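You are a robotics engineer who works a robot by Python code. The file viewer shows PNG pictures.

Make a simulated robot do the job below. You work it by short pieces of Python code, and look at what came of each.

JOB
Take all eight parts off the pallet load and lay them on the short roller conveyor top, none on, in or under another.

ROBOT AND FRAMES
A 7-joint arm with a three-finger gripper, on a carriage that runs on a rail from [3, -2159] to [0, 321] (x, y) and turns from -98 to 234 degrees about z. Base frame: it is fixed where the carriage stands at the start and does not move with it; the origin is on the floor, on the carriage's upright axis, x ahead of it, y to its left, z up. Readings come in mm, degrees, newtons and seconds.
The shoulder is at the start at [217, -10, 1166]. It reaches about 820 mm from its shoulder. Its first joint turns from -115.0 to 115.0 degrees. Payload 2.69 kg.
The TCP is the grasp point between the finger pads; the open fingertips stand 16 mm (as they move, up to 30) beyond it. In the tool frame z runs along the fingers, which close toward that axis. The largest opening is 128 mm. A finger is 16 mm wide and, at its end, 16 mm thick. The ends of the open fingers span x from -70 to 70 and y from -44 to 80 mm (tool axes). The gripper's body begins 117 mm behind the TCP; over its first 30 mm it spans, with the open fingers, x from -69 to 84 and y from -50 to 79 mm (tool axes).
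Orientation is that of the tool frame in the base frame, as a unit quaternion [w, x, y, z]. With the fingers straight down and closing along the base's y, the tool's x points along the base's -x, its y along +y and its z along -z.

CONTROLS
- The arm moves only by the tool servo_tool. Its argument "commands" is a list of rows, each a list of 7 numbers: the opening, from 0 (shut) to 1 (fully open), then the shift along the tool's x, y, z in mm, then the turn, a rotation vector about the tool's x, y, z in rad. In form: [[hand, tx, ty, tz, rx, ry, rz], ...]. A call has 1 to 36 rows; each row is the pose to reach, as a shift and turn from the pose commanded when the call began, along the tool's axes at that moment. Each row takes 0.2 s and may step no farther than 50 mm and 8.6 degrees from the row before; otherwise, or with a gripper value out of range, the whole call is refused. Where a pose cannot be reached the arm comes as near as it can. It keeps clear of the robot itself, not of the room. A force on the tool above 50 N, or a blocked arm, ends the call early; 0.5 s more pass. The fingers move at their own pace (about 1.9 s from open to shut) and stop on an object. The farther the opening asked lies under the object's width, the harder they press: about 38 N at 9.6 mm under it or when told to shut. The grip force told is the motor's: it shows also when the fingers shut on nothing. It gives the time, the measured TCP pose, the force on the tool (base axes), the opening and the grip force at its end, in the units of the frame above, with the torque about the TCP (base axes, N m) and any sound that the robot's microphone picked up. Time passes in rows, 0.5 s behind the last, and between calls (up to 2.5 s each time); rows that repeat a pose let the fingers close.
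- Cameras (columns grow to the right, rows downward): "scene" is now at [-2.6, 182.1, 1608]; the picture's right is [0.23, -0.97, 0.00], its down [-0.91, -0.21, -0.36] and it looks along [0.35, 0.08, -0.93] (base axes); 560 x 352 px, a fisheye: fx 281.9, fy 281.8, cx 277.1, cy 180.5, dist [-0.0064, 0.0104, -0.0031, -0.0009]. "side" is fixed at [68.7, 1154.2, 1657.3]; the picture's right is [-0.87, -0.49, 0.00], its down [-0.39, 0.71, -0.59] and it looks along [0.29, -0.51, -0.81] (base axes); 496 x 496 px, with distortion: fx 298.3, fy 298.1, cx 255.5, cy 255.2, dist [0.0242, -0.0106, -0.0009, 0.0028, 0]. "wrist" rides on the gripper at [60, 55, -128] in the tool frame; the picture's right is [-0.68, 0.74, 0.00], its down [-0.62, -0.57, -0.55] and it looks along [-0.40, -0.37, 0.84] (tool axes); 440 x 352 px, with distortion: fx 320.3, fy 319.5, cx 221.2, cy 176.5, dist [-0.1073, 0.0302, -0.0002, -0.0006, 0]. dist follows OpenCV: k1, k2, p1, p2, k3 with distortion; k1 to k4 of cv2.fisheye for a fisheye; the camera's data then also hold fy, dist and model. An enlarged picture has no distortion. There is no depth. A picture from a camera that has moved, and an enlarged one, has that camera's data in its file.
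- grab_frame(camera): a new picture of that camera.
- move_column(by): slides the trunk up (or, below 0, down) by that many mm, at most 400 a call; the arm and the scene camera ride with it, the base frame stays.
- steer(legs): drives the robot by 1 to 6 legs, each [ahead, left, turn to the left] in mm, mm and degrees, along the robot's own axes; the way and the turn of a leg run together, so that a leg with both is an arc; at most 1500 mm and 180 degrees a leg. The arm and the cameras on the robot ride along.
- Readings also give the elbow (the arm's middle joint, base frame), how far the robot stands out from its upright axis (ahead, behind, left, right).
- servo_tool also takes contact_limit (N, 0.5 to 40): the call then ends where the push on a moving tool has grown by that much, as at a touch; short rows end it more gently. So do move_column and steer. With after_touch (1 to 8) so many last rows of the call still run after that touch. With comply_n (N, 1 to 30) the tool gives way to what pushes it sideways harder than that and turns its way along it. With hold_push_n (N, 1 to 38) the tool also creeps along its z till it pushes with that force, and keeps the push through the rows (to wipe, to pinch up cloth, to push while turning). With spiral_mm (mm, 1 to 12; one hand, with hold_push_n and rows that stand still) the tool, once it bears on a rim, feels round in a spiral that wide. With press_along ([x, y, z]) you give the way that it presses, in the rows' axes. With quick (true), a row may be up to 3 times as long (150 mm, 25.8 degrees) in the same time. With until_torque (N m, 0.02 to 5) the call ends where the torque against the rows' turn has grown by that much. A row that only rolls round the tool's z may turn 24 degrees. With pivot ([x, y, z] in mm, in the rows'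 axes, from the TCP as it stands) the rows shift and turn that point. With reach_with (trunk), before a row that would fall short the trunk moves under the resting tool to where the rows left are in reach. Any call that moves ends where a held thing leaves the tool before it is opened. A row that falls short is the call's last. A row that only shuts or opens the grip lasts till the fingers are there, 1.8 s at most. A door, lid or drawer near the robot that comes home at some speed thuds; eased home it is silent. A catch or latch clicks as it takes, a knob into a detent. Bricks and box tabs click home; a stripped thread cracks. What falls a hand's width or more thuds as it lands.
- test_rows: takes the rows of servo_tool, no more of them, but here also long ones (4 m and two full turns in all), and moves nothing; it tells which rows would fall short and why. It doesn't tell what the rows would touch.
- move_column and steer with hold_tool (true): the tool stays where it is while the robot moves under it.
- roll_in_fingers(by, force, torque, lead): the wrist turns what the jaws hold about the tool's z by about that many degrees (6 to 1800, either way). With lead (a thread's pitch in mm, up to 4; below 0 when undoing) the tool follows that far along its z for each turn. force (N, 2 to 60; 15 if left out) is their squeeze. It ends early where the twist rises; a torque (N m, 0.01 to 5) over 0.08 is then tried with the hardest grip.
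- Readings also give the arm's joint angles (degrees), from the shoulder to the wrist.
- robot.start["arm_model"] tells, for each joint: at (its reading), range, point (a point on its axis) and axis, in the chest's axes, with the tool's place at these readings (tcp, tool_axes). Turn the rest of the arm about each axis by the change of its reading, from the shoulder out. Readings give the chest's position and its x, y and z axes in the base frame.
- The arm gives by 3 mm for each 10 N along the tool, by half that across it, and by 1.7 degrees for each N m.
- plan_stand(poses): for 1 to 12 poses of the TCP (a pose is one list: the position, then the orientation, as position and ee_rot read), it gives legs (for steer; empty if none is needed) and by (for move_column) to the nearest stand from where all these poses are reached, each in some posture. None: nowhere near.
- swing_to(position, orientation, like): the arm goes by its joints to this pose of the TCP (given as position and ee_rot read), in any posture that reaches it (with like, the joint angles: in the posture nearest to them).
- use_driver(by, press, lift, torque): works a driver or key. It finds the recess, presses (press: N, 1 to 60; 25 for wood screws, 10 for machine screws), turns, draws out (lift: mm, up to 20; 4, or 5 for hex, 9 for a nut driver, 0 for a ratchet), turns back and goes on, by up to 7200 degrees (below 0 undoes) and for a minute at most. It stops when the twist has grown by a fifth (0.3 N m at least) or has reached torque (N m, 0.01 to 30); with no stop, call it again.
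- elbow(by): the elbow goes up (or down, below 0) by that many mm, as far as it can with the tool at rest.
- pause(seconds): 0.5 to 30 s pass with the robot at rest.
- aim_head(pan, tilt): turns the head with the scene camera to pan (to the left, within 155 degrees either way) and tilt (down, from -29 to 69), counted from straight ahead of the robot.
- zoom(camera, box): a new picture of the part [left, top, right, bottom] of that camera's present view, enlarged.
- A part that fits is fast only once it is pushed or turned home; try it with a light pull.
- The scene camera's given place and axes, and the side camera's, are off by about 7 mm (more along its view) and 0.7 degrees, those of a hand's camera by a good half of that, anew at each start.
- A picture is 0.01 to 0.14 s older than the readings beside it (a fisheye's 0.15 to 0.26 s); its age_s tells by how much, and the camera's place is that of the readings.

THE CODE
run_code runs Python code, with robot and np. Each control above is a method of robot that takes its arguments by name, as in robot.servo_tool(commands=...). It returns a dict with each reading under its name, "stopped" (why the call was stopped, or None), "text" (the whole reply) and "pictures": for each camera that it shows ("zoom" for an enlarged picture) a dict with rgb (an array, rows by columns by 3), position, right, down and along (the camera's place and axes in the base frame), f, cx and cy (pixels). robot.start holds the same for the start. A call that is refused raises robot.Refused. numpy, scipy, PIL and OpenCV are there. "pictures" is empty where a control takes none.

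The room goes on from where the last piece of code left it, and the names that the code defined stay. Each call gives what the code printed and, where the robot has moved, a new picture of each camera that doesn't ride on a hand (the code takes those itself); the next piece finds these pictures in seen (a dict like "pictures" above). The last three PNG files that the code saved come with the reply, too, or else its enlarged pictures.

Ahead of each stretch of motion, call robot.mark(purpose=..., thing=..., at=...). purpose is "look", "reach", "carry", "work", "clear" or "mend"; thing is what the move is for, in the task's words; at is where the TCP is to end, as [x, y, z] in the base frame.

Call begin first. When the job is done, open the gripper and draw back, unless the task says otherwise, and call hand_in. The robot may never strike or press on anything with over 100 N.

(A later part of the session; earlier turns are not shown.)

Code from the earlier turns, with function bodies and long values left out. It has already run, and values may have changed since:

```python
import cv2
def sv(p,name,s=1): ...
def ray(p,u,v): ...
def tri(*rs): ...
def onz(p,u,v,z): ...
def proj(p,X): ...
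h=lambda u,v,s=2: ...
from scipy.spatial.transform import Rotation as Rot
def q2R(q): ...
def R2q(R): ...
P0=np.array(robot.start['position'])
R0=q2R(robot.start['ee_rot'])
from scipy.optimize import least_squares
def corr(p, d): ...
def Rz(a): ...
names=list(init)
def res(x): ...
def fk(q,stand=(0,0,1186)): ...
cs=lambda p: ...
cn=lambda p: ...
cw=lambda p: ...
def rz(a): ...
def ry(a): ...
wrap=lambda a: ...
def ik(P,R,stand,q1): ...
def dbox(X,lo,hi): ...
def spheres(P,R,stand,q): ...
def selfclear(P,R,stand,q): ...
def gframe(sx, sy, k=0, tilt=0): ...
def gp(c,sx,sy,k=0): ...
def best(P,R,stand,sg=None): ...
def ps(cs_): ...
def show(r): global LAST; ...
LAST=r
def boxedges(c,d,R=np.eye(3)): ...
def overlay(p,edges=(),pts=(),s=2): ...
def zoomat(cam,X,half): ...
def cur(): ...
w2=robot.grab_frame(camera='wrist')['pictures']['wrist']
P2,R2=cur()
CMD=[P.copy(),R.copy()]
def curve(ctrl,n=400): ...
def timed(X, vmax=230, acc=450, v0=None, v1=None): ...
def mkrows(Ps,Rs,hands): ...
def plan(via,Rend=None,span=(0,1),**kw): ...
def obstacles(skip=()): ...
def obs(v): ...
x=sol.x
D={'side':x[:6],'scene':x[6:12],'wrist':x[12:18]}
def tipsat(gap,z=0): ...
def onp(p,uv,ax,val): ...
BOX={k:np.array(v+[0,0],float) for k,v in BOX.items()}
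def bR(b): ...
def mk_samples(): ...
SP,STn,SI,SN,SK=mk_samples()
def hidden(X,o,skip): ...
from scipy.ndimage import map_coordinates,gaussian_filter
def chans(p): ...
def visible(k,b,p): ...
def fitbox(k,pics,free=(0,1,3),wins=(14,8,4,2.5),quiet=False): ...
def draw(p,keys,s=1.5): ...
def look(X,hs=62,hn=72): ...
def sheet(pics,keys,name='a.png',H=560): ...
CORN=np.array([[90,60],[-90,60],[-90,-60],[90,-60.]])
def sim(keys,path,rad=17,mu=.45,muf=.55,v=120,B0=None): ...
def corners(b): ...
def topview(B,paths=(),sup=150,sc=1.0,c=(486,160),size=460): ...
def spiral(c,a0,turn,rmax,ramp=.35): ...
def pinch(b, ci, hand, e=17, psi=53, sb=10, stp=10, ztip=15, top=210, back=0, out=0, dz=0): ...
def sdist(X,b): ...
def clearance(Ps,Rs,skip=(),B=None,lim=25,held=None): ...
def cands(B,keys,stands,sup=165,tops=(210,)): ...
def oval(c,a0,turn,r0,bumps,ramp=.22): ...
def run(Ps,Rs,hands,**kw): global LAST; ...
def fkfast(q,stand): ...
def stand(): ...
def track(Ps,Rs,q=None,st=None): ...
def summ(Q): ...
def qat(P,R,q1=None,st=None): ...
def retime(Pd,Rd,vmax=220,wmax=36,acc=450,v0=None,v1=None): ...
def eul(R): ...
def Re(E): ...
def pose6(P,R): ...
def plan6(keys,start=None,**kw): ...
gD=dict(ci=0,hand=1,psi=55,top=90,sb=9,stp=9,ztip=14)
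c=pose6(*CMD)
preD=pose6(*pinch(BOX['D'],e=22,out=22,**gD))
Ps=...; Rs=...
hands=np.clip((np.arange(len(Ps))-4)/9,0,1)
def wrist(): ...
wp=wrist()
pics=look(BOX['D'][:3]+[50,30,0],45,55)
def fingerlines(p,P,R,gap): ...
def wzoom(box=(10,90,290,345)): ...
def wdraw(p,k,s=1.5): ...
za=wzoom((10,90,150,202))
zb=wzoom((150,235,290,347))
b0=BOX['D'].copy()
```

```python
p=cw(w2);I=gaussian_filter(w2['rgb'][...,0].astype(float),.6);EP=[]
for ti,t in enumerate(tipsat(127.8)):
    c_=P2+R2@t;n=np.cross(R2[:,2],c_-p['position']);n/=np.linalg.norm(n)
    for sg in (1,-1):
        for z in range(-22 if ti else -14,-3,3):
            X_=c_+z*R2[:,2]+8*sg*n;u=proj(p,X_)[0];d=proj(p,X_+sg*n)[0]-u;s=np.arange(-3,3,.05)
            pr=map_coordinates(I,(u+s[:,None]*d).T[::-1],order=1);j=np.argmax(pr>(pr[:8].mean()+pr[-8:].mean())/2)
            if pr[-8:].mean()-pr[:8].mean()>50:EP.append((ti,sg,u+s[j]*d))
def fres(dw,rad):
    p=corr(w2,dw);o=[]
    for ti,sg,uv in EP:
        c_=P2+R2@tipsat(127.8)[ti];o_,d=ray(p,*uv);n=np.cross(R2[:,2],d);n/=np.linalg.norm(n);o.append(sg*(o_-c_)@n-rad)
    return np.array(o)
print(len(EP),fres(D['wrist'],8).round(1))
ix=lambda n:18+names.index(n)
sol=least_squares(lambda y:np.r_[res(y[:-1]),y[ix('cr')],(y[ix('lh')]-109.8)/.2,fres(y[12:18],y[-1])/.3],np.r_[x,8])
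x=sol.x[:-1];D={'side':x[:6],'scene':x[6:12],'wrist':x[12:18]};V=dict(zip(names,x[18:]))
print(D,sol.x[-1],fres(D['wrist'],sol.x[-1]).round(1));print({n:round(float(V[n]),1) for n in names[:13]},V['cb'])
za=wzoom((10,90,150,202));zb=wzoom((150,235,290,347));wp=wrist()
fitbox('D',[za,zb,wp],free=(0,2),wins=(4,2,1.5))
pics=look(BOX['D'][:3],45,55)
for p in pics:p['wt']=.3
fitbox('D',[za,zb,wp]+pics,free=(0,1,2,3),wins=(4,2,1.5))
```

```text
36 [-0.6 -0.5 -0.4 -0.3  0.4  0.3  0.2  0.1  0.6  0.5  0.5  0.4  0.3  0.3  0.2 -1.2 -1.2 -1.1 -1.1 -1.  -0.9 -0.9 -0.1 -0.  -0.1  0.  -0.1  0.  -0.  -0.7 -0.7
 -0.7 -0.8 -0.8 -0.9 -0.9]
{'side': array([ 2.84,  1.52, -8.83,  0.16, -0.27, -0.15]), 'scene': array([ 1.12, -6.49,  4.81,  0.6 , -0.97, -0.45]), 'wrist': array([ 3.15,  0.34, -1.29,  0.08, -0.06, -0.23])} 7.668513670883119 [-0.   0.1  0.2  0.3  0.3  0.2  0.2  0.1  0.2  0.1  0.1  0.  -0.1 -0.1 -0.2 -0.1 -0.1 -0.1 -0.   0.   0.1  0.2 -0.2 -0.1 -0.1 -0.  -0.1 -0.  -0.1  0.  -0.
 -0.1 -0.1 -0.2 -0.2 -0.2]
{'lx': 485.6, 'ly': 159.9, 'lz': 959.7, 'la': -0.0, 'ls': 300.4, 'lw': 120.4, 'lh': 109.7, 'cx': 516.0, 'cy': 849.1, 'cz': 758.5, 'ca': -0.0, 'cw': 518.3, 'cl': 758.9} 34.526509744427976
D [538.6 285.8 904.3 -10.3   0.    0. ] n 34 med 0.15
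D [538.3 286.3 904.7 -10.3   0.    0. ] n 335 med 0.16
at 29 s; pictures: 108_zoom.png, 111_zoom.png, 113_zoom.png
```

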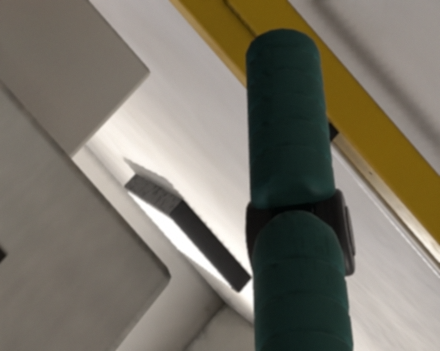

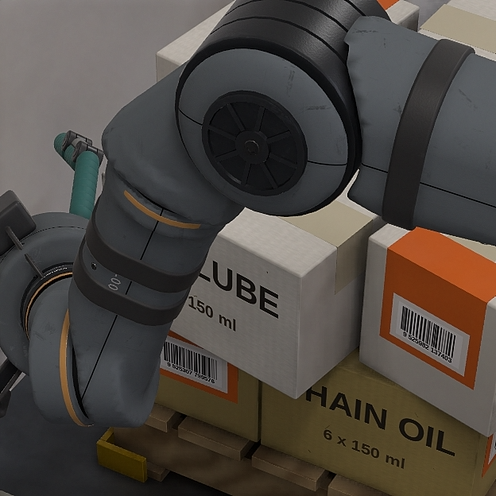

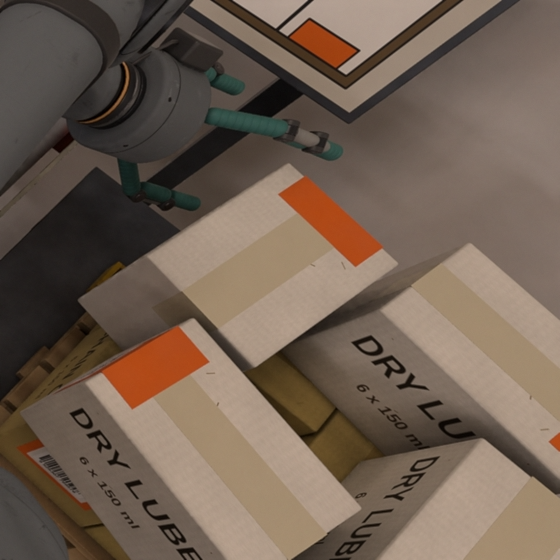

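```python
gD.update(sb=10,stp=10)
seq=[(18,22),(12,22),(6,21.5),(2,20.5),(0,19),(0,17.5)]
PR=[pinch(BOX['D'],e=e,out=o,dz=.4,**gD) for o,e in seq];print(pinch.dist)
robot.mark(purpose='reach',thing='left part of the top layer',at=PR[-1][0].tolist())
r=run([a for a,b in PR],[b for a,b in PR],1.)
za=wzoom((10,90,150,202));zb=wzoom((150,235,290,347))
sv(np.hstack([wdraw(za,'D',1.2),wdraw(zb,'D',1.2)]),'a.png')
```

```text
124.339256002411
t 30.7 P [666.3, 347.1, 903.7] off [ 1.7  0.5 -0.4] [ 0.4 -0.   0.3] F [0.1, -0.7, -0.2] T [0.02, -0.05, -0.03] gap 127.6 0.2 q [-42  72  80  83  76 -73   7] cz 1185
at 31 s; pictures: scene, side, a.png
```

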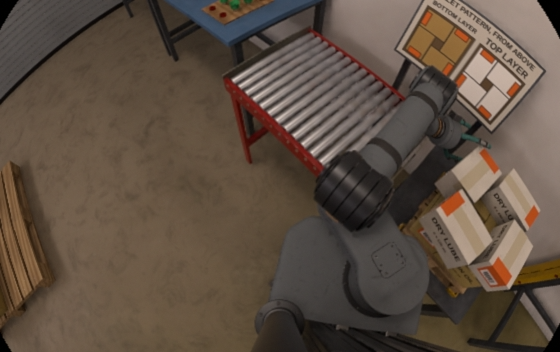

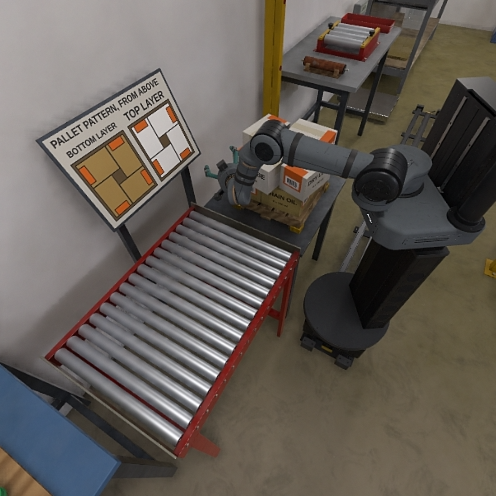

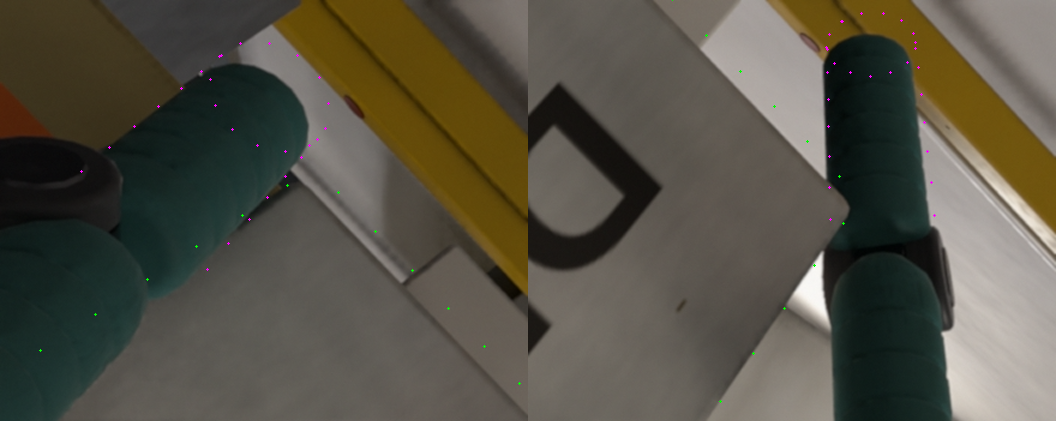

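```python
def camA(p):
    A=np.stack([p['right'],p['down'],p['along']],1).astype(float);U,_,Vt=np.linalg.svd(A);return U@Vt
_w=robot.start['pictures']['wrist'];TCR=R0.T@camA(_w);TCP_=R0.T@(_w['position']-P0)
def toolnow():
    p=robot.grab_frame(camera='wrist')['pictures']['wrist'];R=camA(p)@TCR.T;return p['position']-R@TCP_,R
def contacts(k,ci,hand,P=None,R=None,gap=None):
    if P is None:P,R=toolnow()
    b=BOX[k];Rb=bR(b);c=CORN[ci];n0=np.arctan2(*np.sign(c)[::-1])-np.radians(135)*hand
    f=np.array([np.cos(n0),np.sin(n0),0]);l=hand*np.cross([0,0,1],f);z=Rb.T@R[:,2]
    T=(P+tipsat(gap or LAST['finger_gap'])@R.T-b[:3])@Rb;o=np.argsort(T[:,2]);out=[]
    for t,e0,d,sg in ((T[o[0]],np.r_[c,-55],-l,-1),(T[o[2]],np.r_[c,55],f,1)):
        n=np.cross(z,d);n*=sg*np.sign(n[2])/np.linalg.norm(n);s=np.linalg.solve(np.stack([d,n,z],1),t-e0);out.append((s-[0,8,0]).round(1))
    print('low/top (s, play, from tip):',*out,'e %.1f psi %.1f'%(np.degrees(np.arcsin(-z[2])),np.degrees(np.arctan2(z@l,z@f))));return out
print(toolnow()[0],TCP_)
pics=look(BOX['D'][:3],45,55);wp=wrist()
for p in pics:p['wt']=.4
fitbox('D',[za,zb,wp]+pics,free=range(6),wins=(6,4,2,1.5));contacts('D',0,1)
sheet([wp,pics[1]],'D',H=480)
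```

```text
[664.93 348.04 903.64] [  58.9   54.2 -127.8]
D [536.2 286.5 906.5 -10.5   0.3  -0. ] n 344 med 0.16
low/top (s, play, from tip): [ 7.5  2.8 13.2] [ 6.  -1.2 37.2] e 17.5 psi 55.4
at 31 s; pictures: a.png
```

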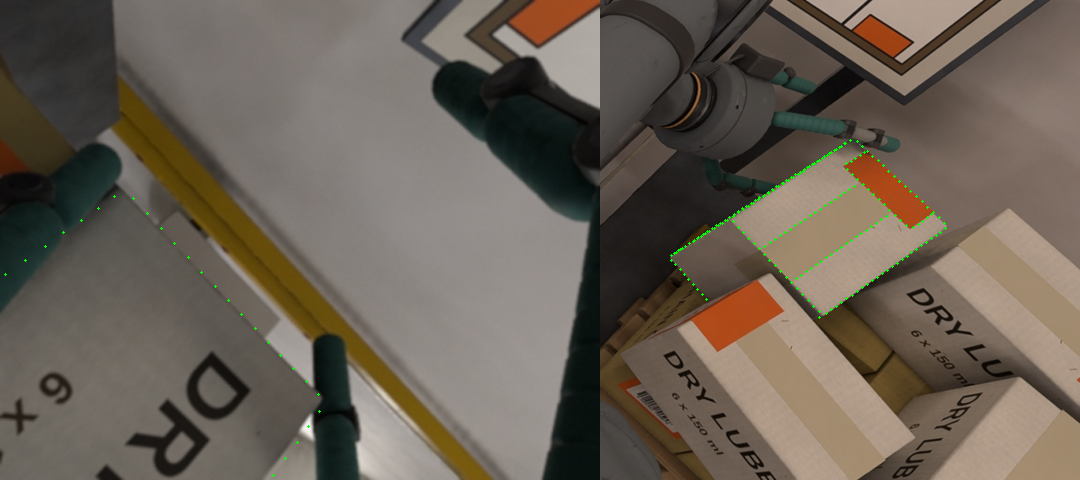

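```python
b0=np.array([538.3,286.3,904.7,-10.3,0,0])
for p in pics:
    BOX['D']=b0.copy();fitbox('D',[p],wins=(6,4,2))
def manual(k,obs_,free=(0,1,2)):
    # obs_: (picture, uv, edge point, edge direction) in the box frame
    b=BOX[k].copy();free=list(free)
    def f(z):
        c=b.copy();c[free]=z;R_=bR(c);o=[]
        for p,uv,e0,d in obs_:
            o_,r_=ray(p,*uv);n=np.cross(r_,R_@d);o.append((c[:3]+R_@e0-o_)@n/np.linalg.norm(n))
        return np.array(o)
    s=least_squares(f,b[free]);b[free]=s.x;BOX[k]=b;print(b.round(1),s.fun.round(1))
E=lambda a,d:(np.array(a,float),np.array(d,float))
vE=E((89.6,59.6,0),(0,0,1));bE=E((0,59.6,-54.8),(1,0,0));tE=E((0,59.6,54.6),(1,0,0))
BOX['D']=b0.copy()
manual('D',[(za,h(320,192,1.2),*vE),(za,h(520,412,1.2),*vE),(zb,h(660-528,5,1.2),*vE),(zb,h(820-528,177,1.2),*vE),(za,h(275,198,1.2),*bE),(zb,h(820-528,252,1.2),*tE),(zb,h(712-528,410,1.2),*tE)])
contacts('D',0,1);print(LAST['position'],toolnow()[0],za['position'],wp['position'])
sv(wzoom((50,115,125,175)),'a.png')
```

```text
D [538.1 284.  904.7 -10.9   0.    0. ] n 116 med 0.15
D [538.  285.8 904.7 -10.4   0.    0. ] n 207 med 0.21
[536.4 285.3 905.1 -10.3   0.    0. ] [ 0.3 -0.6  0.3 -0.  -0.   0.1 -0.1]
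low/top (s, play, from tip): [ 5.3  1.8 10.2] [ 6.1  0.3 36.3] e 17.7 psi 55.2
[666.3, 347.1, 903.7] [664.93 348.04 903.64] [607.86 488.43 890.4 ] [607.86 488.43 890.4 ]
at 31 s; pictures: a.png
```

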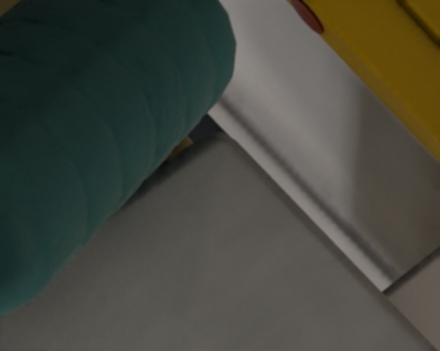

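```python
_c=cw(w2);CT_P=R2.T@(_c['position']-P2);CT_R=R2.T@camA(_c);print(CT_P,R2.T@(w2['position']-P2))
def wrel(p):
    P,R=cur();q=dict(p);q['position']=P+R@CT_P;q['right'],q['down'],q['along']=(R@CT_R).T;return q
def wrist(): return wrel(robot.grab_frame(camera='wrist')['pictures']['wrist'])
def wzoom(box): return wrel(robot.zoom(camera='wrist',box=[int(v) for v in box])['pictures']['zoom'])
def edgeset(ci,hand):
    c=CORN[ci];n0=np.arctan2(*np.sign(c)[::-1])-np.radians(135)*hand
    f=np.array([np.cos(n0),np.sin(n0),0]);l=hand*np.cross([0,0,1],f);c3=np.r_[c,0]+.3*(f-l);Z=np.array([0,0,1.]);S=[]
    for z in np.arange(-50,51,3):S.append((c3+z*Z,Z,0))
    for s in np.arange(3,45,2):S.append((c3+54.7*Z-s*l,l,1));S.append((c3-54.8*Z-s*l,l,2))
    return S
def fingerocc(X,p,P,R,gap):
    o=p['position'];d=(X-o);L=np.linalg.norm(d);d/=L
    for t in tipsat(gap):
        for z in range(-90,-3,4):
            c=P+R@(t+[0,0,z]);rr=8.4 if z>-34 else (14 if -52<z else 10.5)
            if np.linalg.norm(np.cross(c-o,d))<rr:return True
    return False
def wfit(k,ci,hand,wins=(6,3,1.5),free=(0,1,2),save=True,extra=()):
    P,R=cur();b=BOX[k].copy();wp=wrist();pics=[];free=list(free)
    for sg in (-1,1):
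        u,v=proj(wp,b[:3]+bR(b)@np.r_[CORN[ci],45*sg])[0];u=np.clip(u-75,0,290);v=np.clip(v-60,0,232);pics.append(wzoom((int(u),int(v),int(u)+150,int(v)+120)))
    S=edgeset(ci,hand)
    for win in wins:
        O=[];Rb=bR(b);cnt=[0,0,0]
        for p in pics:
            I=np.log(gaussian_filter(p['rgb'].astype(float),(1,1,0))+10);H,W=I.shape[:2]
            for e0,d,kind in S:
                X=b[:3]+Rb@e0;u=proj(p,X)[0]
                if not(6<u[0]<W-7 and 6<u[1]<H-7) or fingerocc(X,p,P,R,LAST['finger_gap']):continue
                t=proj(p,X+Rb@d)[0]-u;n=np.array([-t[1],t[0]])/np.linalg.norm(t)
                if (proj(p,X+(b[:3]-X)*.02)[0]-u)@n>0:n=-n
                sc=p['f']/np.linalg.norm(X-p['position']);s=np.arange(-win*sc,win*sc,.25);c=(u+s[:,None]*n).T[::-1]
                pr=np.stack([map_coordinates(I[...,j],c,order=1,mode='nearest') for j in range(3)],1);gq=np.linalg.norm(np.gradient(pr,.25,axis=0),axis=1)
                green=gaussian_filter((pr[:,1]-pr[:,0]>.25).astype(float),5)>.05;gq[green]=0;j=gq.argmax()
                if 1<j<len(s)-2 and gq[j]>.03 and not green[j-2:j+3].any():O.append((p,u+s[j]*n,e0,d));cnt[kind]+=1
        rays=[ray(p,*uv) for p,uv,_,_ in O];o_=rays[0][0];rr=np.array([a[1] for a in rays]);E0=np.array([o[2] for o in O]);Dd=np.array([o[3] for o in O]);b1=BOX[k]
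        def f(z):
            c=b.copy();c[free]=z;R_=bR(c);n=np.cross(rr,Dd@R_.T);n/=np.linalg.norm(n,axis=1)[:,None]
            return np.r_[((c[:3]+E0@R_.T-o_)*n).sum(1),(c-b1)[free]*.12]
        s_=least_squares(f,b[free],loss='soft_l1',f_scale=win/8);b[free]=s_.x
    print(k,'wrist fit',b.round(1),'d',(b-BOX[k]).round(1)[free],cnt,'med',np.median(abs(s_.fun)).round(2));BOX[k]=b
    if save:
        ims=[]
        for p in pics:
            im=p['rgb'].copy()
            for e0,d,_ in S:cv2.circle(im,tuple(np.round(proj(p,b[:3]+bR(b)@e0)[0]).astype(int)),1,(0,255,0),-1)
            ims.append(im)
        sv(np.hstack(ims+[cv2.resize(wp['rgb'],(440,ims[0].shape[0]))]),'a.png')
    return contacts(k,ci,hand,P,R)
o=wfit('D',0,1)
```

```text
[  57.53   57.52 -128.  ] [  59.35   54.92 -126.74]
D wrist fit [538.6 284.8 904.2 -10.3   0.    0. ] d [ 2.3 -0.5 -0.9] [29, 7, 2] med 0.06
low/top (s, play, from tip): [ 6.1  0.8 10.4] [ 7.6  0.8 35.1] e 17.8 psi 55.4
at 31 s; pictures: a.png
```

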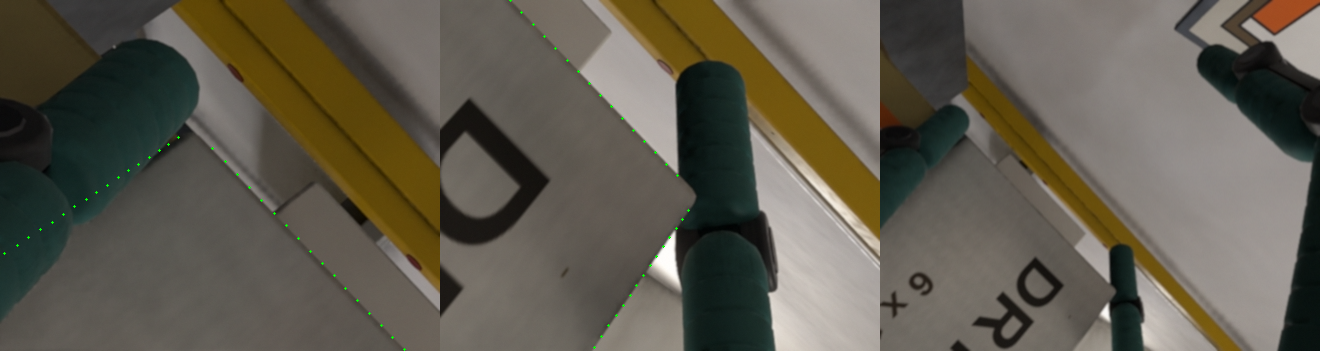

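```python
BOX['D'][:3]=[538.2,284.9,904.7]
gD['ztip']=13
Pt,Rt=pinch(BOX['D'],e=17,dz=.3,**gD);Pm,Rm=cur();Pc=Pt-(Pm-CMD[0]);print(Pt-Pm)
r=run([(CMD[0]+Pc)/2,Pc,Pc,Pc,Pc],[Rt]*5,[1,1,1,.95,.88])
b1=BOX['D'].copy();o=wfit('D',0,1)
```

```text
[-2.79 -0.97  0.73]
t 37.4 P [662.0, 345.9, 905.5] off [0.2 0.3 0.7] [-0.1 -0.3  0.2] F [-1.0, 0.1, -3.9] T [0.09, -0.02, -0.01] gap 123.7 32.5 q [-42  72  80  83  76 -74   8] cz 1185 mean force: [-1.22, -0.41, -4.0]
D wrist fit [538.7 285.1 904.5 -10.3   0.    0. ] d [ 0.5  0.2 -0.2] [28, 3, 0] med 0.06
low/top (s, play, from tip): [ 9.  -2.9 12.7] [10.6 -0.8 31.5] e 16.7 psi 55.3
at 38 s; pictures: scene, side, a.png
```

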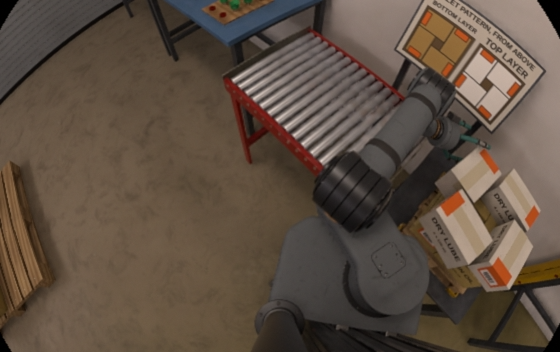

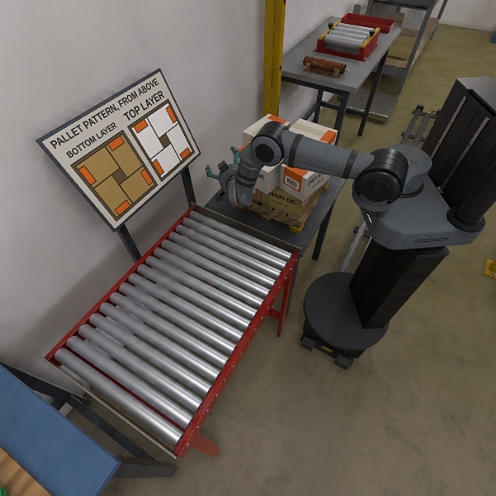

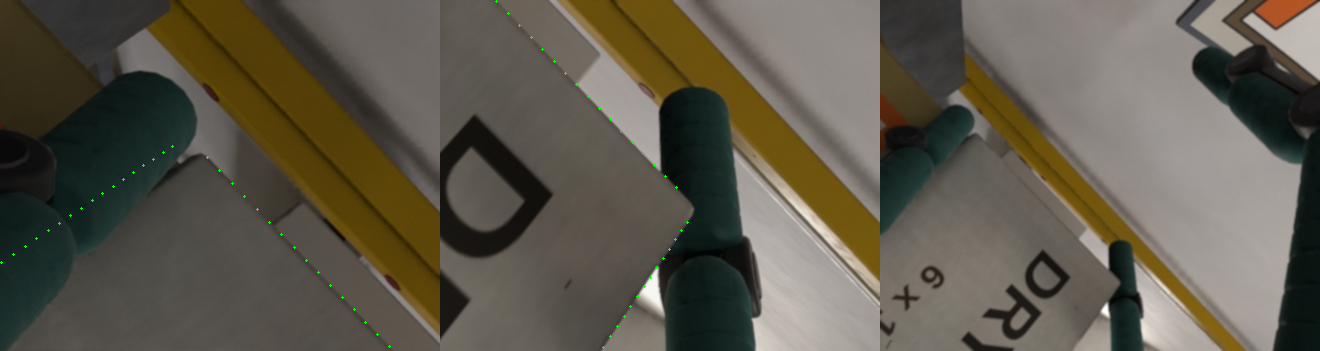

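```python
g=CMD[0].copy();Rg=CMD[1].copy()
robot.mark(purpose='carry',thing='left part of the top layer',at=(g+[0,0,12]).tolist())
r=run([g+np.array([0,0,12])*f for f in (.15,.45,.8,1,1,1)],[Rg]*6,0.85)
BOX['D'][2]+=10
pics=look(BOX['D'][:3],45,55);wp=wrist()
fitbox('D',pics,free=range(6),wins=(14,8,4,2));sheet([wp]+pics,'D',H=440)
```

```text
t 40.7 P [662.4, 346.1, 918.0] off [0.6 0.5 1.2] [-0.2  0.1 -0. ] F [0.3, 0.3, 0.6] T [-0.02, 0.01, 0.0] gap 108.5 0.0 q [-43  72  78  85  76 -74   7] cz 1185 mean force: [0.47, 0.08, -1.23]
D [535.  278.9 905.7 -15.2   0.1  -0.2] n 264 med 0.35
at 41 s; pictures: scene, side, a.png
```

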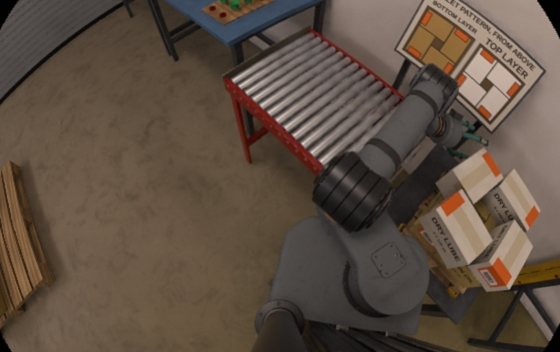

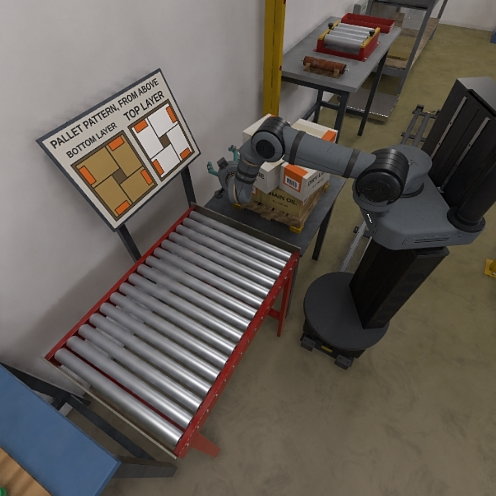

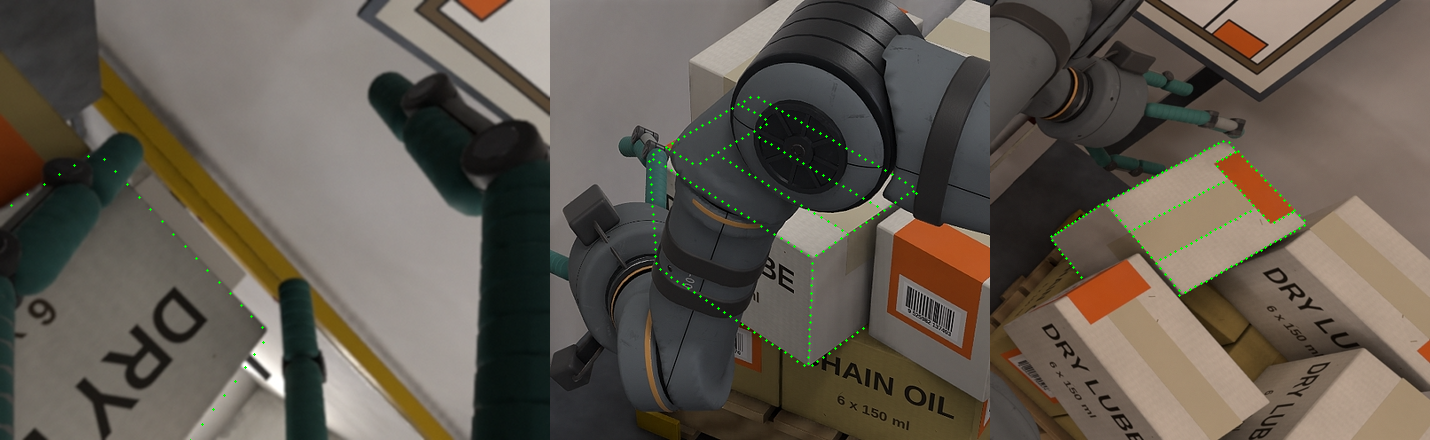

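```python
def need(e,psi,sb,st_,c,N=37,W=8.5):
    er,pr=np.radians([e,psi]);f,l,Z=np.eye(3);z=np.array([np.cos(pr)*np.cos(er),np.sin(pr)*np.cos(er),-np.sin(er)])
    nb=np.cross(z,l);nb*=-np.sign(nb[2])/np.linalg.norm(nb);nt=np.cross(z,f);nt*=np.sign(nt[2])/np.linalg.norm(nt)
    pb=-sb*l;pt=st_*f+110*Z;u=pt+8*nt-pb-8*nb;u-=z*(u@z)
    ht=-(W*(np.array([c[0],-c[1],0])-pb)+N*(pt-pb)*[1,1,0])/110;ft=ht-N*Z;fb=-ht+(N+W)*Z
    ang=lambda a,b:np.degrees(np.arccos(a@b/np.linalg.norm(a)))
    return np.linalg.norm(u)-124.5,ang(ft,-nt),ang(fb,-nb)
print('tried',np.round(need(16.7,55.3,9,10.6,(60,90)),1),np.round(need(16.7,55.3,9,10.6,(60,90),W=0),1))
for c_ in ((60,90),(90,60)):
  for s in (4,7,10):
    G=np.array([(e,psi,*need(e,psi,s,s,c_)) for e in np.arange(.5,22,.5) for psi in np.arange(45,90,1)])
    for dl in (0,.5,1,1.5):
        g_=G[G[:,2]<=dl];print(c_,s,dl,g_[g_[:,3:].max(1).argmin()].round(1),end=' | ')
    print()
```

```text
tried [ 0.1 27.8 18. ] [ 0.1 16.3 22.7]
(60, 90) 4 0 [10.5 69.  -0.1 21.3 20.9] | (60, 90) 4 0.5 [ 8.5 71.   0.5 19.3 18.4] | (60, 90) 4 1 [ 6.  75.   1.  16.9 16. ] | (60, 90) 4 1.5 [ 0.5 88.   1.4 12.5  9.3] | 
(60, 90) 7 0 [13.  67.  -0.  22.8 22.4] | (60, 90) 7 0.5 [11.5 68.   0.4 21.4 20.4] | (60, 90) 7 1 [ 9.  72.   1.  18.9 19.1] | (60, 90) 7 1.5 [ 1.5 86.   1.5 13.1 12.9] | 
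(60, 90) 10 0 [16.  65.  -0.  24.9 24.4] | (60, 90) 10 0.5 [14.5 66.   0.5 23.4 22.7] | (60, 90) 10 1 [13.  68.   0.9 21.9 21.9] | (60, 90) 10 1.5 [ 0.5 89.   1.5 13.1 16.9] | 
(90, 60) 4 0 [10.  71.  -0.  19.6 18.5] | (90, 60) 4 0.5 [ 8.  74.   0.4 18.  17.1] | (90, 60) 4 1 [ 4.5 80.   1.  15.5 14.5] | (90, 60) 4 1.5 [ 0.5 88.   1.4 13.6  5.2] | 
(90, 60) 7 0 [12.5 70.  -0.1 21.2 21.5] | (90, 60) 7 0.5 [10.5 72.   0.5 19.6 19.5] | (90, 60) 7 1 [ 8.  75.   1.  17.8 17.1] | (90, 60) 7 1.5 [ 1.5 86.   1.5 14.7  9.3] | 
(90, 60) 10 0 [16.  67.  -0.2 23.7 23.5] | (90, 60) 10 0.5 [14.  69.   0.4 22.  22.1] | (90, 60) 10 1 [12.  71.   0.9 20.5 20.4] | (90, 60) 10 1.5 [ 0.5 89.   1.5 15.6 13.8] |
at 41 s; pictures: none, as the robot has not moved
```

```python
BOX['D'][[2,4,5]]=[904.7,0,0];pics=look([486,160,900],70,80)
for k in 'ABCD':BOX[k][2]=904.7;fitbox(k,pics,wins=(5,3,2))
for k in 'EFGH':BOX[k][2]=794.8
def cframe(b,ci,hand,psi):
    c=CORN[ci];n0=np.arctan2(*np.sign(c)[::-1])-np.radians(135-psi)*hand;Rb=bR(b)
    hz=Rb@[np.cos(n0),np.sin(n0),0];Z=Rb[:,2];return b[:3]+Rb@np.r_[c,0],hz,-hand*np.cross(Z,hz),Z
def flat(b,ci,hand,psi,db,dt,e=0,zt=18,low=0,top=210):
    # db, dt: how far the lower / upper finger's axis lies inside the corner; zt: corner behind the fingertip; low: play under the box
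    C,hz,inw,Z=cframe(b,ci,hand,psi);er=np.radians(e);z=hz*np.cos(er)-Z*np.sin(er);up=hz*np.sin(er)+Z*np.cos(er)
    s=(dt-db)/124.4;u=up*np.sqrt(1-s*s)+inw*s;sd=hand*np.cross(u,z);pb=C+db*inw-Z*(63+low)
    td=u*np.cos(np.radians(30))-sd*.5
    return pb+u*62.2+sd*35.9+z*(zt-16),np.stack([td,np.cross(z,td),z],1)@Rz(-top)
stands=[stand(),(315,35,1100),(315,35,1300),(150,35,1186),(0,35,1186)]
for k in 'ABCD':
    for ci in range(4):
        for hand in (1,-1):
            o=[]
            for psi in (8,25,45,65,82):
                P,R=flat(BOX[k],ci,hand,psi,10,10);cl=clearance([P],[R],'ABCD',lim=3)
                if not cl:
                    sc=[int(max(-9,best(P,R,s,1)[0])) for s in stands]
                    if max(sc)>5:print(k,ci,corners(BOX[k])[ci].round(),hand,'psi',psi,'hd',round(eul(R)[0]),sc,clearance([P],[R],k,lim=5))
sheet(pics[1:],'ABCD',H=300)
```

```text
A [361.8 226.9 904.7  76.5   0.    0. ] n 359 med 0.39
B [427.4  37.8 904.7 176.8   0.    0. ] n 361 med 0.52
C [ 606.3  101.5  904.7 -100.3    0.     0. ] n 256 med 0.51
D [536.1 278.8 904.7 -15.2   0.    0. ] n 276 med 0.68
A 1 [282. 153.] 1 psi 8 hd 85 [37, 27, -9, 8, 13] {}
A 1 [282. 153.] 1 psi 25 hd 102 [27, 27, -9, 9, 23] {'B': -6.2}
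A 1 [282. 153.] -1 psi 8 hd -21 [-9, -9, -9, -9, 6] {}
A 1 [282. 153.] -1 psi 25 hd -38 [-9, -9, -9, -9, 14] {}
A 1 [282. 153.] -1 psi 45 hd -58 [-9, -9, -9, 0, 20] {}
A 1 [282. 153.] -1 psi 65 hd -78 [13, -4, 19, 7, 20] {}
A 1 [282. 153.] -1 psi 82 hd -95 [24, 14, 37, 9, 22] {}
B 0 [334. -17.] 1 psi 8 hd 95 [-9, -9, -9, 21, 31] {'F': 4.0}
B 0 [334. -17.] 1 psi 65 hd 152 [-9, -9, -9, -9, 16] {}
B 0 [334. -17.] -1 psi 8 hd -11 [48, 37, 38, 6, -9] {}
B 0 [334. -17.] -1 psi 25 hd -28 [36, 25, 38, -9, -9] {}
B 1 [514. -27.] -1 psi 8 hd 79 [-9, -9, -9, -9, 35] {}
B 1 [514. -27.] -1 psi 25 hd 62 [-9, -9, -9, 11, 54] {}
B 1 [514. -27.] -1 psi 45 hd 42 [-9, -2, -9, 50, 55] {}
B 1 [514. -27.] -1 psi 65 hd 22 [35, 47, -9, 55, 40] {}
B 1 [514. -27.] -1 psi 82 hd 5 [55, 54, 24, 46, 30] {}
D 1 [465. 360.] 1 psi 8 hd -7 [14, 0, 21, 34, 50] {}
D 1 [465. 360.] 1 psi 25 hd 10 [5, -9, 16, 28, 44] {'A': -22.7}
D 1 [465. 360.] -1 psi 8 hd -113 [8, 9, -9, -9, -9] {}
at 41 s; pictures: a.png
```

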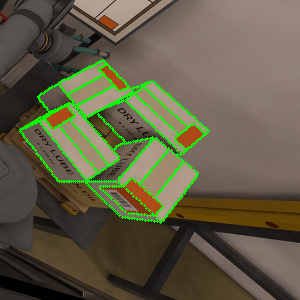

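```python
fD=dict(ci=1,hand=1,psi=10,zt=20)
preD=pose6(*flat(BOX['D'],db=-16,dt=-31,low=2,**fD));c=pose6(*CMD);print(c,preD)
Ps,Rs=plan6([(665,400,918,-38,14,0),(520,465,905,-12,3,-5),preD],vmax=160)
print(len(Ps),summ(track(Ps,Rs)),clearance(Ps[1:],Rs[1:]))
E_=[flat(BOX['D'],db=5,dt=-10,low=2,**fD),flat(BOX['D'],db=5,dt=14,low=-1.5,**fD)]
print(robot.test_rows(commands=mkrows(list(Ps)+[e[0] for e in E_],list(Rs)+[e[1] for e in E_],1))['text'],clearance(*zip(*E_)))
```

```text
[661.83 345.64 916.78 -45.3   17.     1.81] [474.2  418.79 897.12  -5.17   0.    -6.93]
10 min [ -88   73   78   85   52 -144    8   37    0] max [-44 132  95 106  76 -74  48 144   0] step [ 7 11  3  4  4 11  6] end [ -88  132   95  106   52 -144   48] {'D': 10.9}
every row is in reach {'A': 14.8, 'D': -1.3}
at 41 s; pictures: scene, side
```

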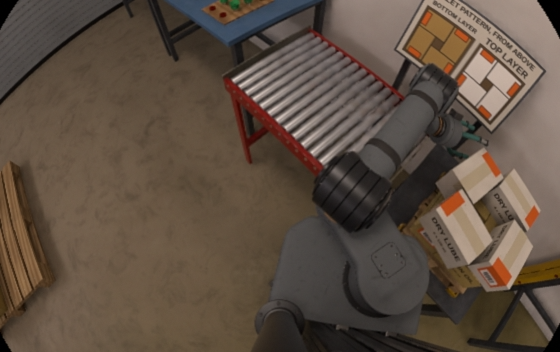

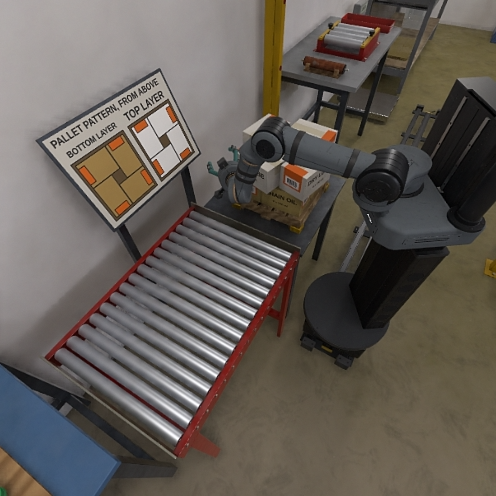

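```python
robot.mark(purpose='mend',thing='left part of the top layer',at=preD[:3].tolist())
r=run(Ps,Rs,1.)
wp=wrist();sheet([wp,cs(zoomat('side',BOX['D'][:3],50))],'D',H=440)
```

```text
t 43.2 P [474.3, 417.3, 894.9] off [ 0.1 -1.5 -2.2] [0. 0. 0.] F [0.5, -0.4, -0.3] T [0.0, -0.02, -0.01] gap 127.5 0.1 q [ -89  133   95  105   51 -142   47] cz 1185
at 43 s; pictures: scene, side, a.png
```

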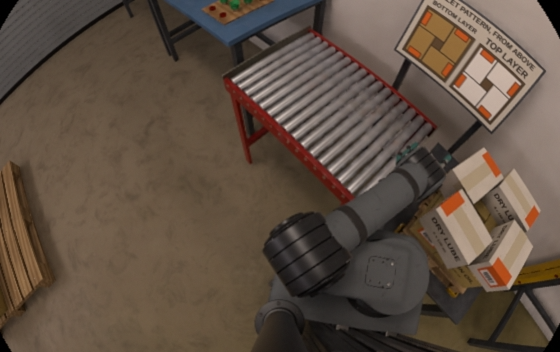

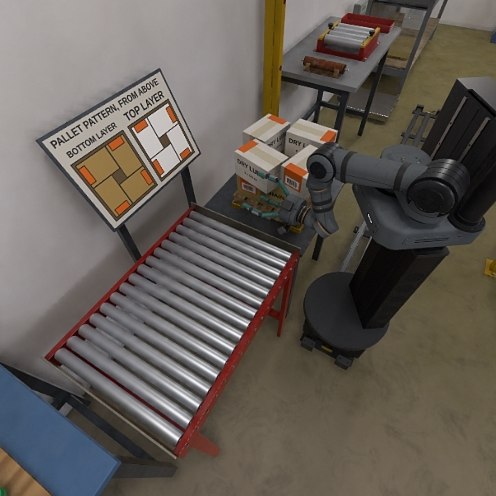

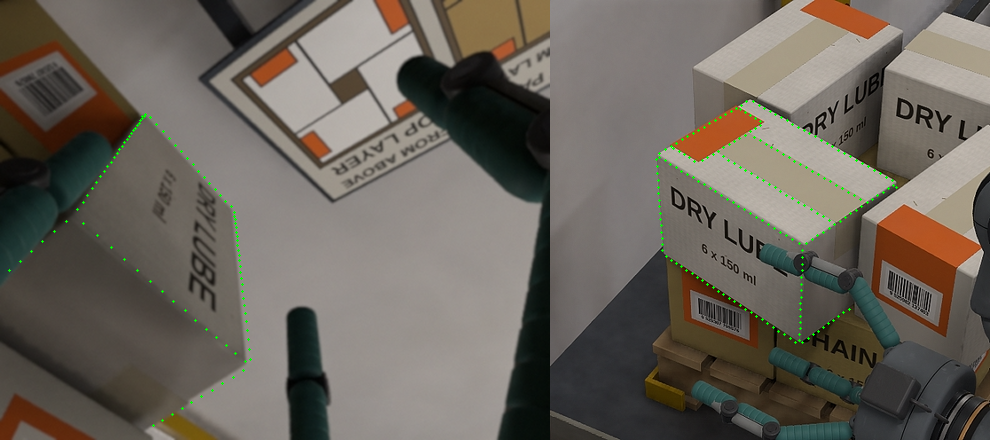

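```python
visible0=visible
def visible(k,b,p):
    X,m=visible0(k,b,p)
    if p.get('wr'):
        P,R=cur();d=X-p['position'];L=np.linalg.norm(d,axis=1);d/=L[:,None];zs=np.arange(-92,-3,4)
        C=np.array([P+R@(t+[0,0,z]) for t in tipsat(LAST['finger_gap']) for z in zs])-p['position'];rr=np.tile(np.where(zs>-32,9.5,np.where(zs>-52,15,12)),3)
        m=m&~(np.linalg.norm(np.cross(C[None],d[:,None]),axis=2)<rr).any(1)
    return X,m
def wrel(p):
    P,R=cur();q=dict(p);q['position']=P+R@CT_P;q['right'],q['down'],q['along']=(R@CT_R).T;q['wr']=1;return q
def state(k,ci,hand,psi,**_):
    P,R=cur();C,hz,inw,Z=cframe(BOX[k],ci,hand,psi);T=P+tipsat(LAST['finger_gap'])@R.T-C;o=np.argsort(T@Z);out=[]
    for t in T[o[[0,2]]]:
        a=t@hz/(R[:,2]@hz);t=t-a*R[:,2];out.append(np.array([t@inw,abs(t@Z)-63,a]).round(1))
    print('low/top (inside, play, zt)',*out,'e %.1f dpsi %.1f'%(-np.degrees(np.arcsin(R[:,2]@Z)),-np.degrees(np.arcsin(R[:,2]@inw))))
def measure(k,free=(0,1,2,3),wins=(5,3,1.5),H=440,half=45,scene=False):
    wz=wzoom((0,85,300,352));sp=cs(zoomat('side',BOX[k][:3],half));sp['wt']=.3;pics=[wz,sp]
    if scene:pics.append(cn(zoomat('scene',BOX[k][:3],half+8)));pics[-1]['wt']=.3
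    fitbox(k,pics,free=free,wins=wins);sheet(pics,k,H=H);return pics
measure('D');state('D',**fD)
```

```text
D [537.3 276.1 904.  -15.    0.    0. ] n 277 med 0.08
low/top (inside, play, zt) [-17.3   3.5  19.2] [-32.3  -6.1  19.2] e 0.0 dpsi -0.1
at 43 s; pictures: a.png
```

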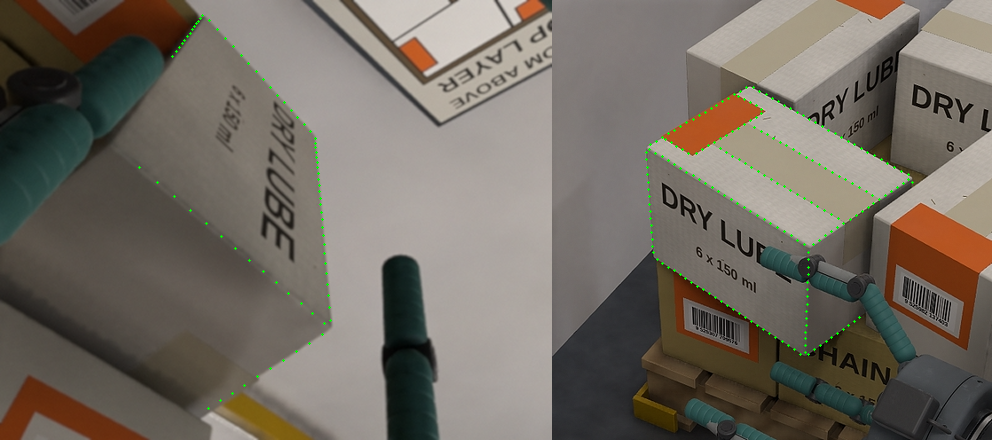

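```python
off=(cur()[0]-CMD[0])*.6
def go(PR,hands,off=0,**kw): return run([a-off for a,b in PR],[b for a,b in PR],hands,**kw)
r=go([flat(BOX['D'],db=a,dt=b,low=c_,**fD) for a,b,c_ in ((-11,-26,2.5),(-2,-18,2),(4,-13,1),(5,-11,-1))],1.,off)
measure('D',free=range(6));state('D',**fD)
```

```text
t 44.4 P [474.9, 396.0, 899.1] off [ 1.7 -0.4 -1.3] [ 0.3 -0.2 -0.1] F [-0.1, -0.4, -2.4] T [0.05, 0.02, -0.03] gap 127.5 0.7 q [ -84  135   94  107   44 -144   46] cz 1184
D [536.1 277.2 905.3 -14.4  -0.2  -0.1] n 270 med 0.07
low/top (inside, play, zt) [ 3.9  0.2 23.7] [-11.   -2.8  23.8] e -0.1 dpsi -0.7
at 44 s; pictures: scene, side, a.png
```

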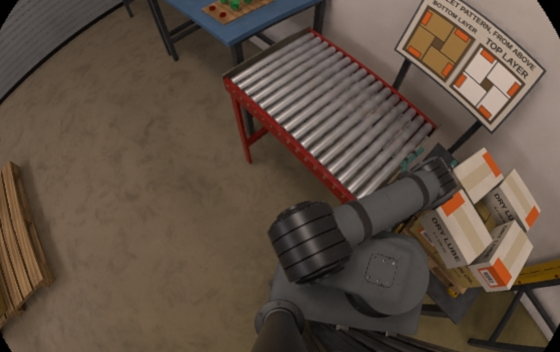

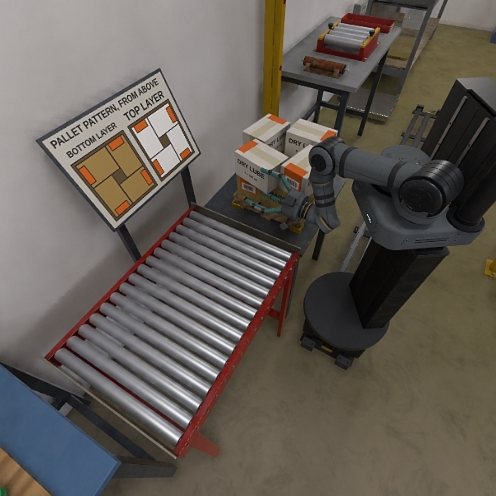

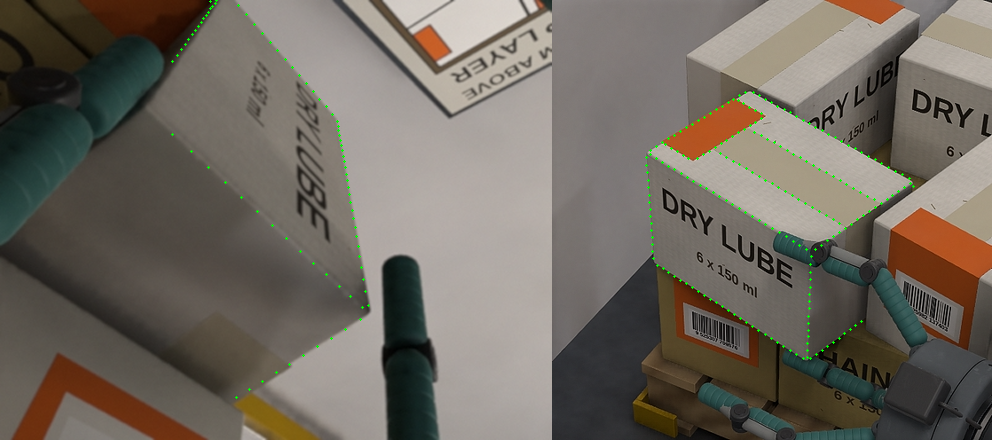

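```python
def rollabout(deg,shift=(0,0,0),which=0,base=None):
    P,R=base or CMD;T=P+tipsat(127.6)@R.T;t=T[np.argsort(T[:,2])[which]];Q=Rot.from_rotvec(R[:,2]*np.radians(deg)).as_matrix()
    return t+Q@(P-t)+shift,Q@R
C_,hz,inw,Z=cframe(BOX['D'],1,1,10)
r=go([rollabout(a,inw*s+Z*u) for a,s,u in ((2.5,0,.4),(6,.5,.8),(9,1.5,1),(10.5,2,1))],1.)
measure('D',free=range(6),wins=(10,5,3,1.5));state('D',**fD)
```

```text
t 45.8 P [472.8, 386.7, 908.2] off [ 0.7  3.4 -0.2] [-0.7 -0.   0.5] F [-1.3, 3.2, -1.0] T [-0.28, 0.0, 0.03] gap 127.5 0.0 q [ -79  136   93  111   40 -147   55] cz 1185
D [555.1 240.4 880.9 -14.5  -0.5   0.7] n 124 med 0.09
low/top (inside, play, zt) [-31.7 -26.7   1.3] [-25.4  24.8  -0.3] e -0.7 dpsi -0.0
at 46 s; pictures: scene, side, a.png
```

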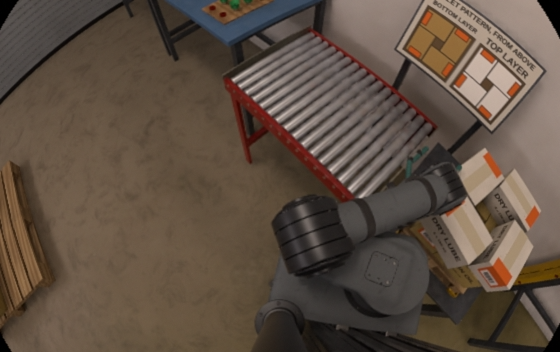

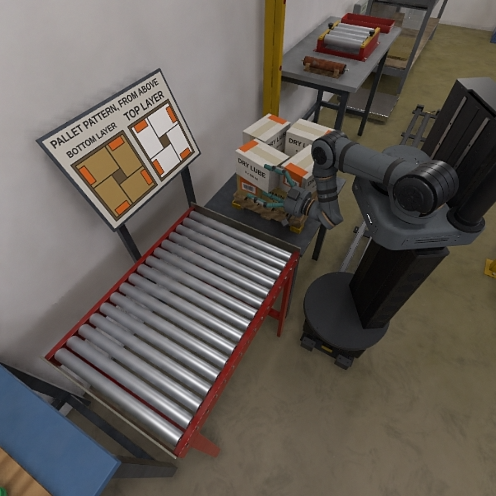

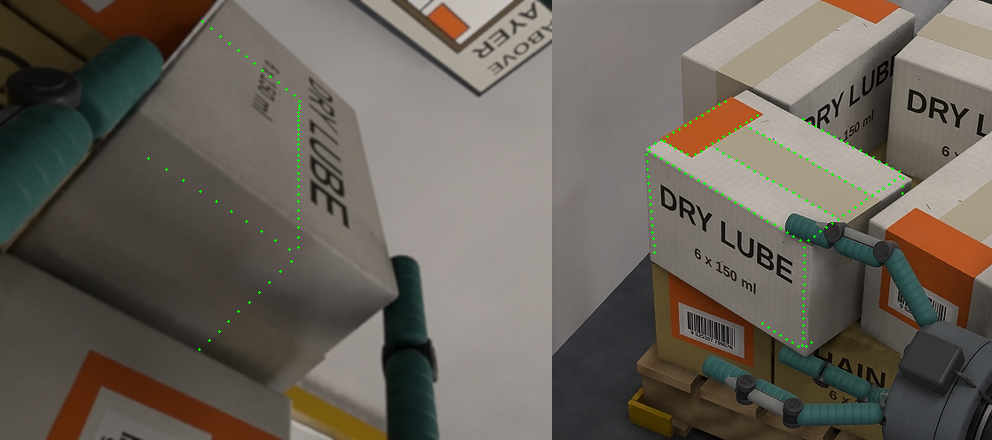

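```python
def fitbox(k,pics,free=(0,1,3),wins=(14,8,4,2.5),quiet=False,prior=.05):
    b=BOX[k].copy();free=list(free)
    for win in wins:
        M=[]
        for p in pics:
            X,m=visible(k,b,p);R_=bR(b);u=proj(p,X);H,W=p['rgb'].shape[:2]
            m&=(u[:,0]>4)&(u[:,0]<W-5)&(u[:,1]>4)&(u[:,1]<H-5)
            if win>8 and not p.get('wr'): m&=SK<2
            if not m.any():continue
            t=proj(p,X+STn@R_.T)-u;n=np.stack([-t[:,1],t[:,0]],1);n/=np.linalg.norm(n,axis=1)[:,None]
            n*=np.sign(((proj(p,X+SI@R_.T)-u)*n).sum(1)+1e-9)[:,None]
            sc=p['f']/np.linalg.norm(X-p['position'],axis=1);C=chans(p);idx=[];tg=[]
            for i in np.where(m)[0]:
                s=np.arange(-win*sc[i]-1,win*sc[i]+1,.25);c=(u[i]+s[:,None]*n[i]).T[::-1]
                G=[(map_coordinates(a,c+n[i][::-1,None]*.6,order=1,mode='nearest')-map_coordinates(a,c-n[i][::-1,None]*.6,order=1,mode='nearest'))/1.2 for a in C]
                gq=G[0] if SK[i]==0 else (G[1] if (SK[i]==1 and k in 'ABCD') else np.hypot(G[1],G[2]))
                j=gq.argmax()
                if 1<j<len(s)-2 and gq[j]>(.025,.008,.012)[int(SK[i])]:idx.append(i);tg.append(u[i]+s[j]*n[i])
            if idx:M.append((p,np.array(idx),np.array(tg),n[idx],sc[idx]))
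        def f(z):
            c=b.copy();c[free]=z;R_=bR(c)
            return np.concatenate([((proj(p,c[:3]+SP[i]@R_.T)-tg)*n).sum(1)/sc*np.where(SK[i]==2,.6,1)*p.get('wt',1) for p,i,tg,n,sc in M]+[(z-b[free])*prior]*9)
        s=least_squares(f,b[free],loss='cauchy',f_scale=win/5);b[free]=s.x
    BOX[k]=b
    if not quiet:print(k,b.round(1),'n',len(s.fun)-9*len(free),'med',np.median(abs(s.fun[:-9*len(free)])).round(2))
BOX['D']=np.array([539,272,906,-13,1.5,0])
measure('D',free=range(6),wins=(7,5,3,1.5));state('D',**fD)
```

```text
D [535.4 274.3 905.9 -13.6   1.1  -0.4] n 258 med 0.07
low/top (inside, play, zt) [ 0.7 -0.7 23.9] [ 3.7 -1.1 24.4] e 0.2 dpsi -0.9
at 46 s; pictures: a.png
```

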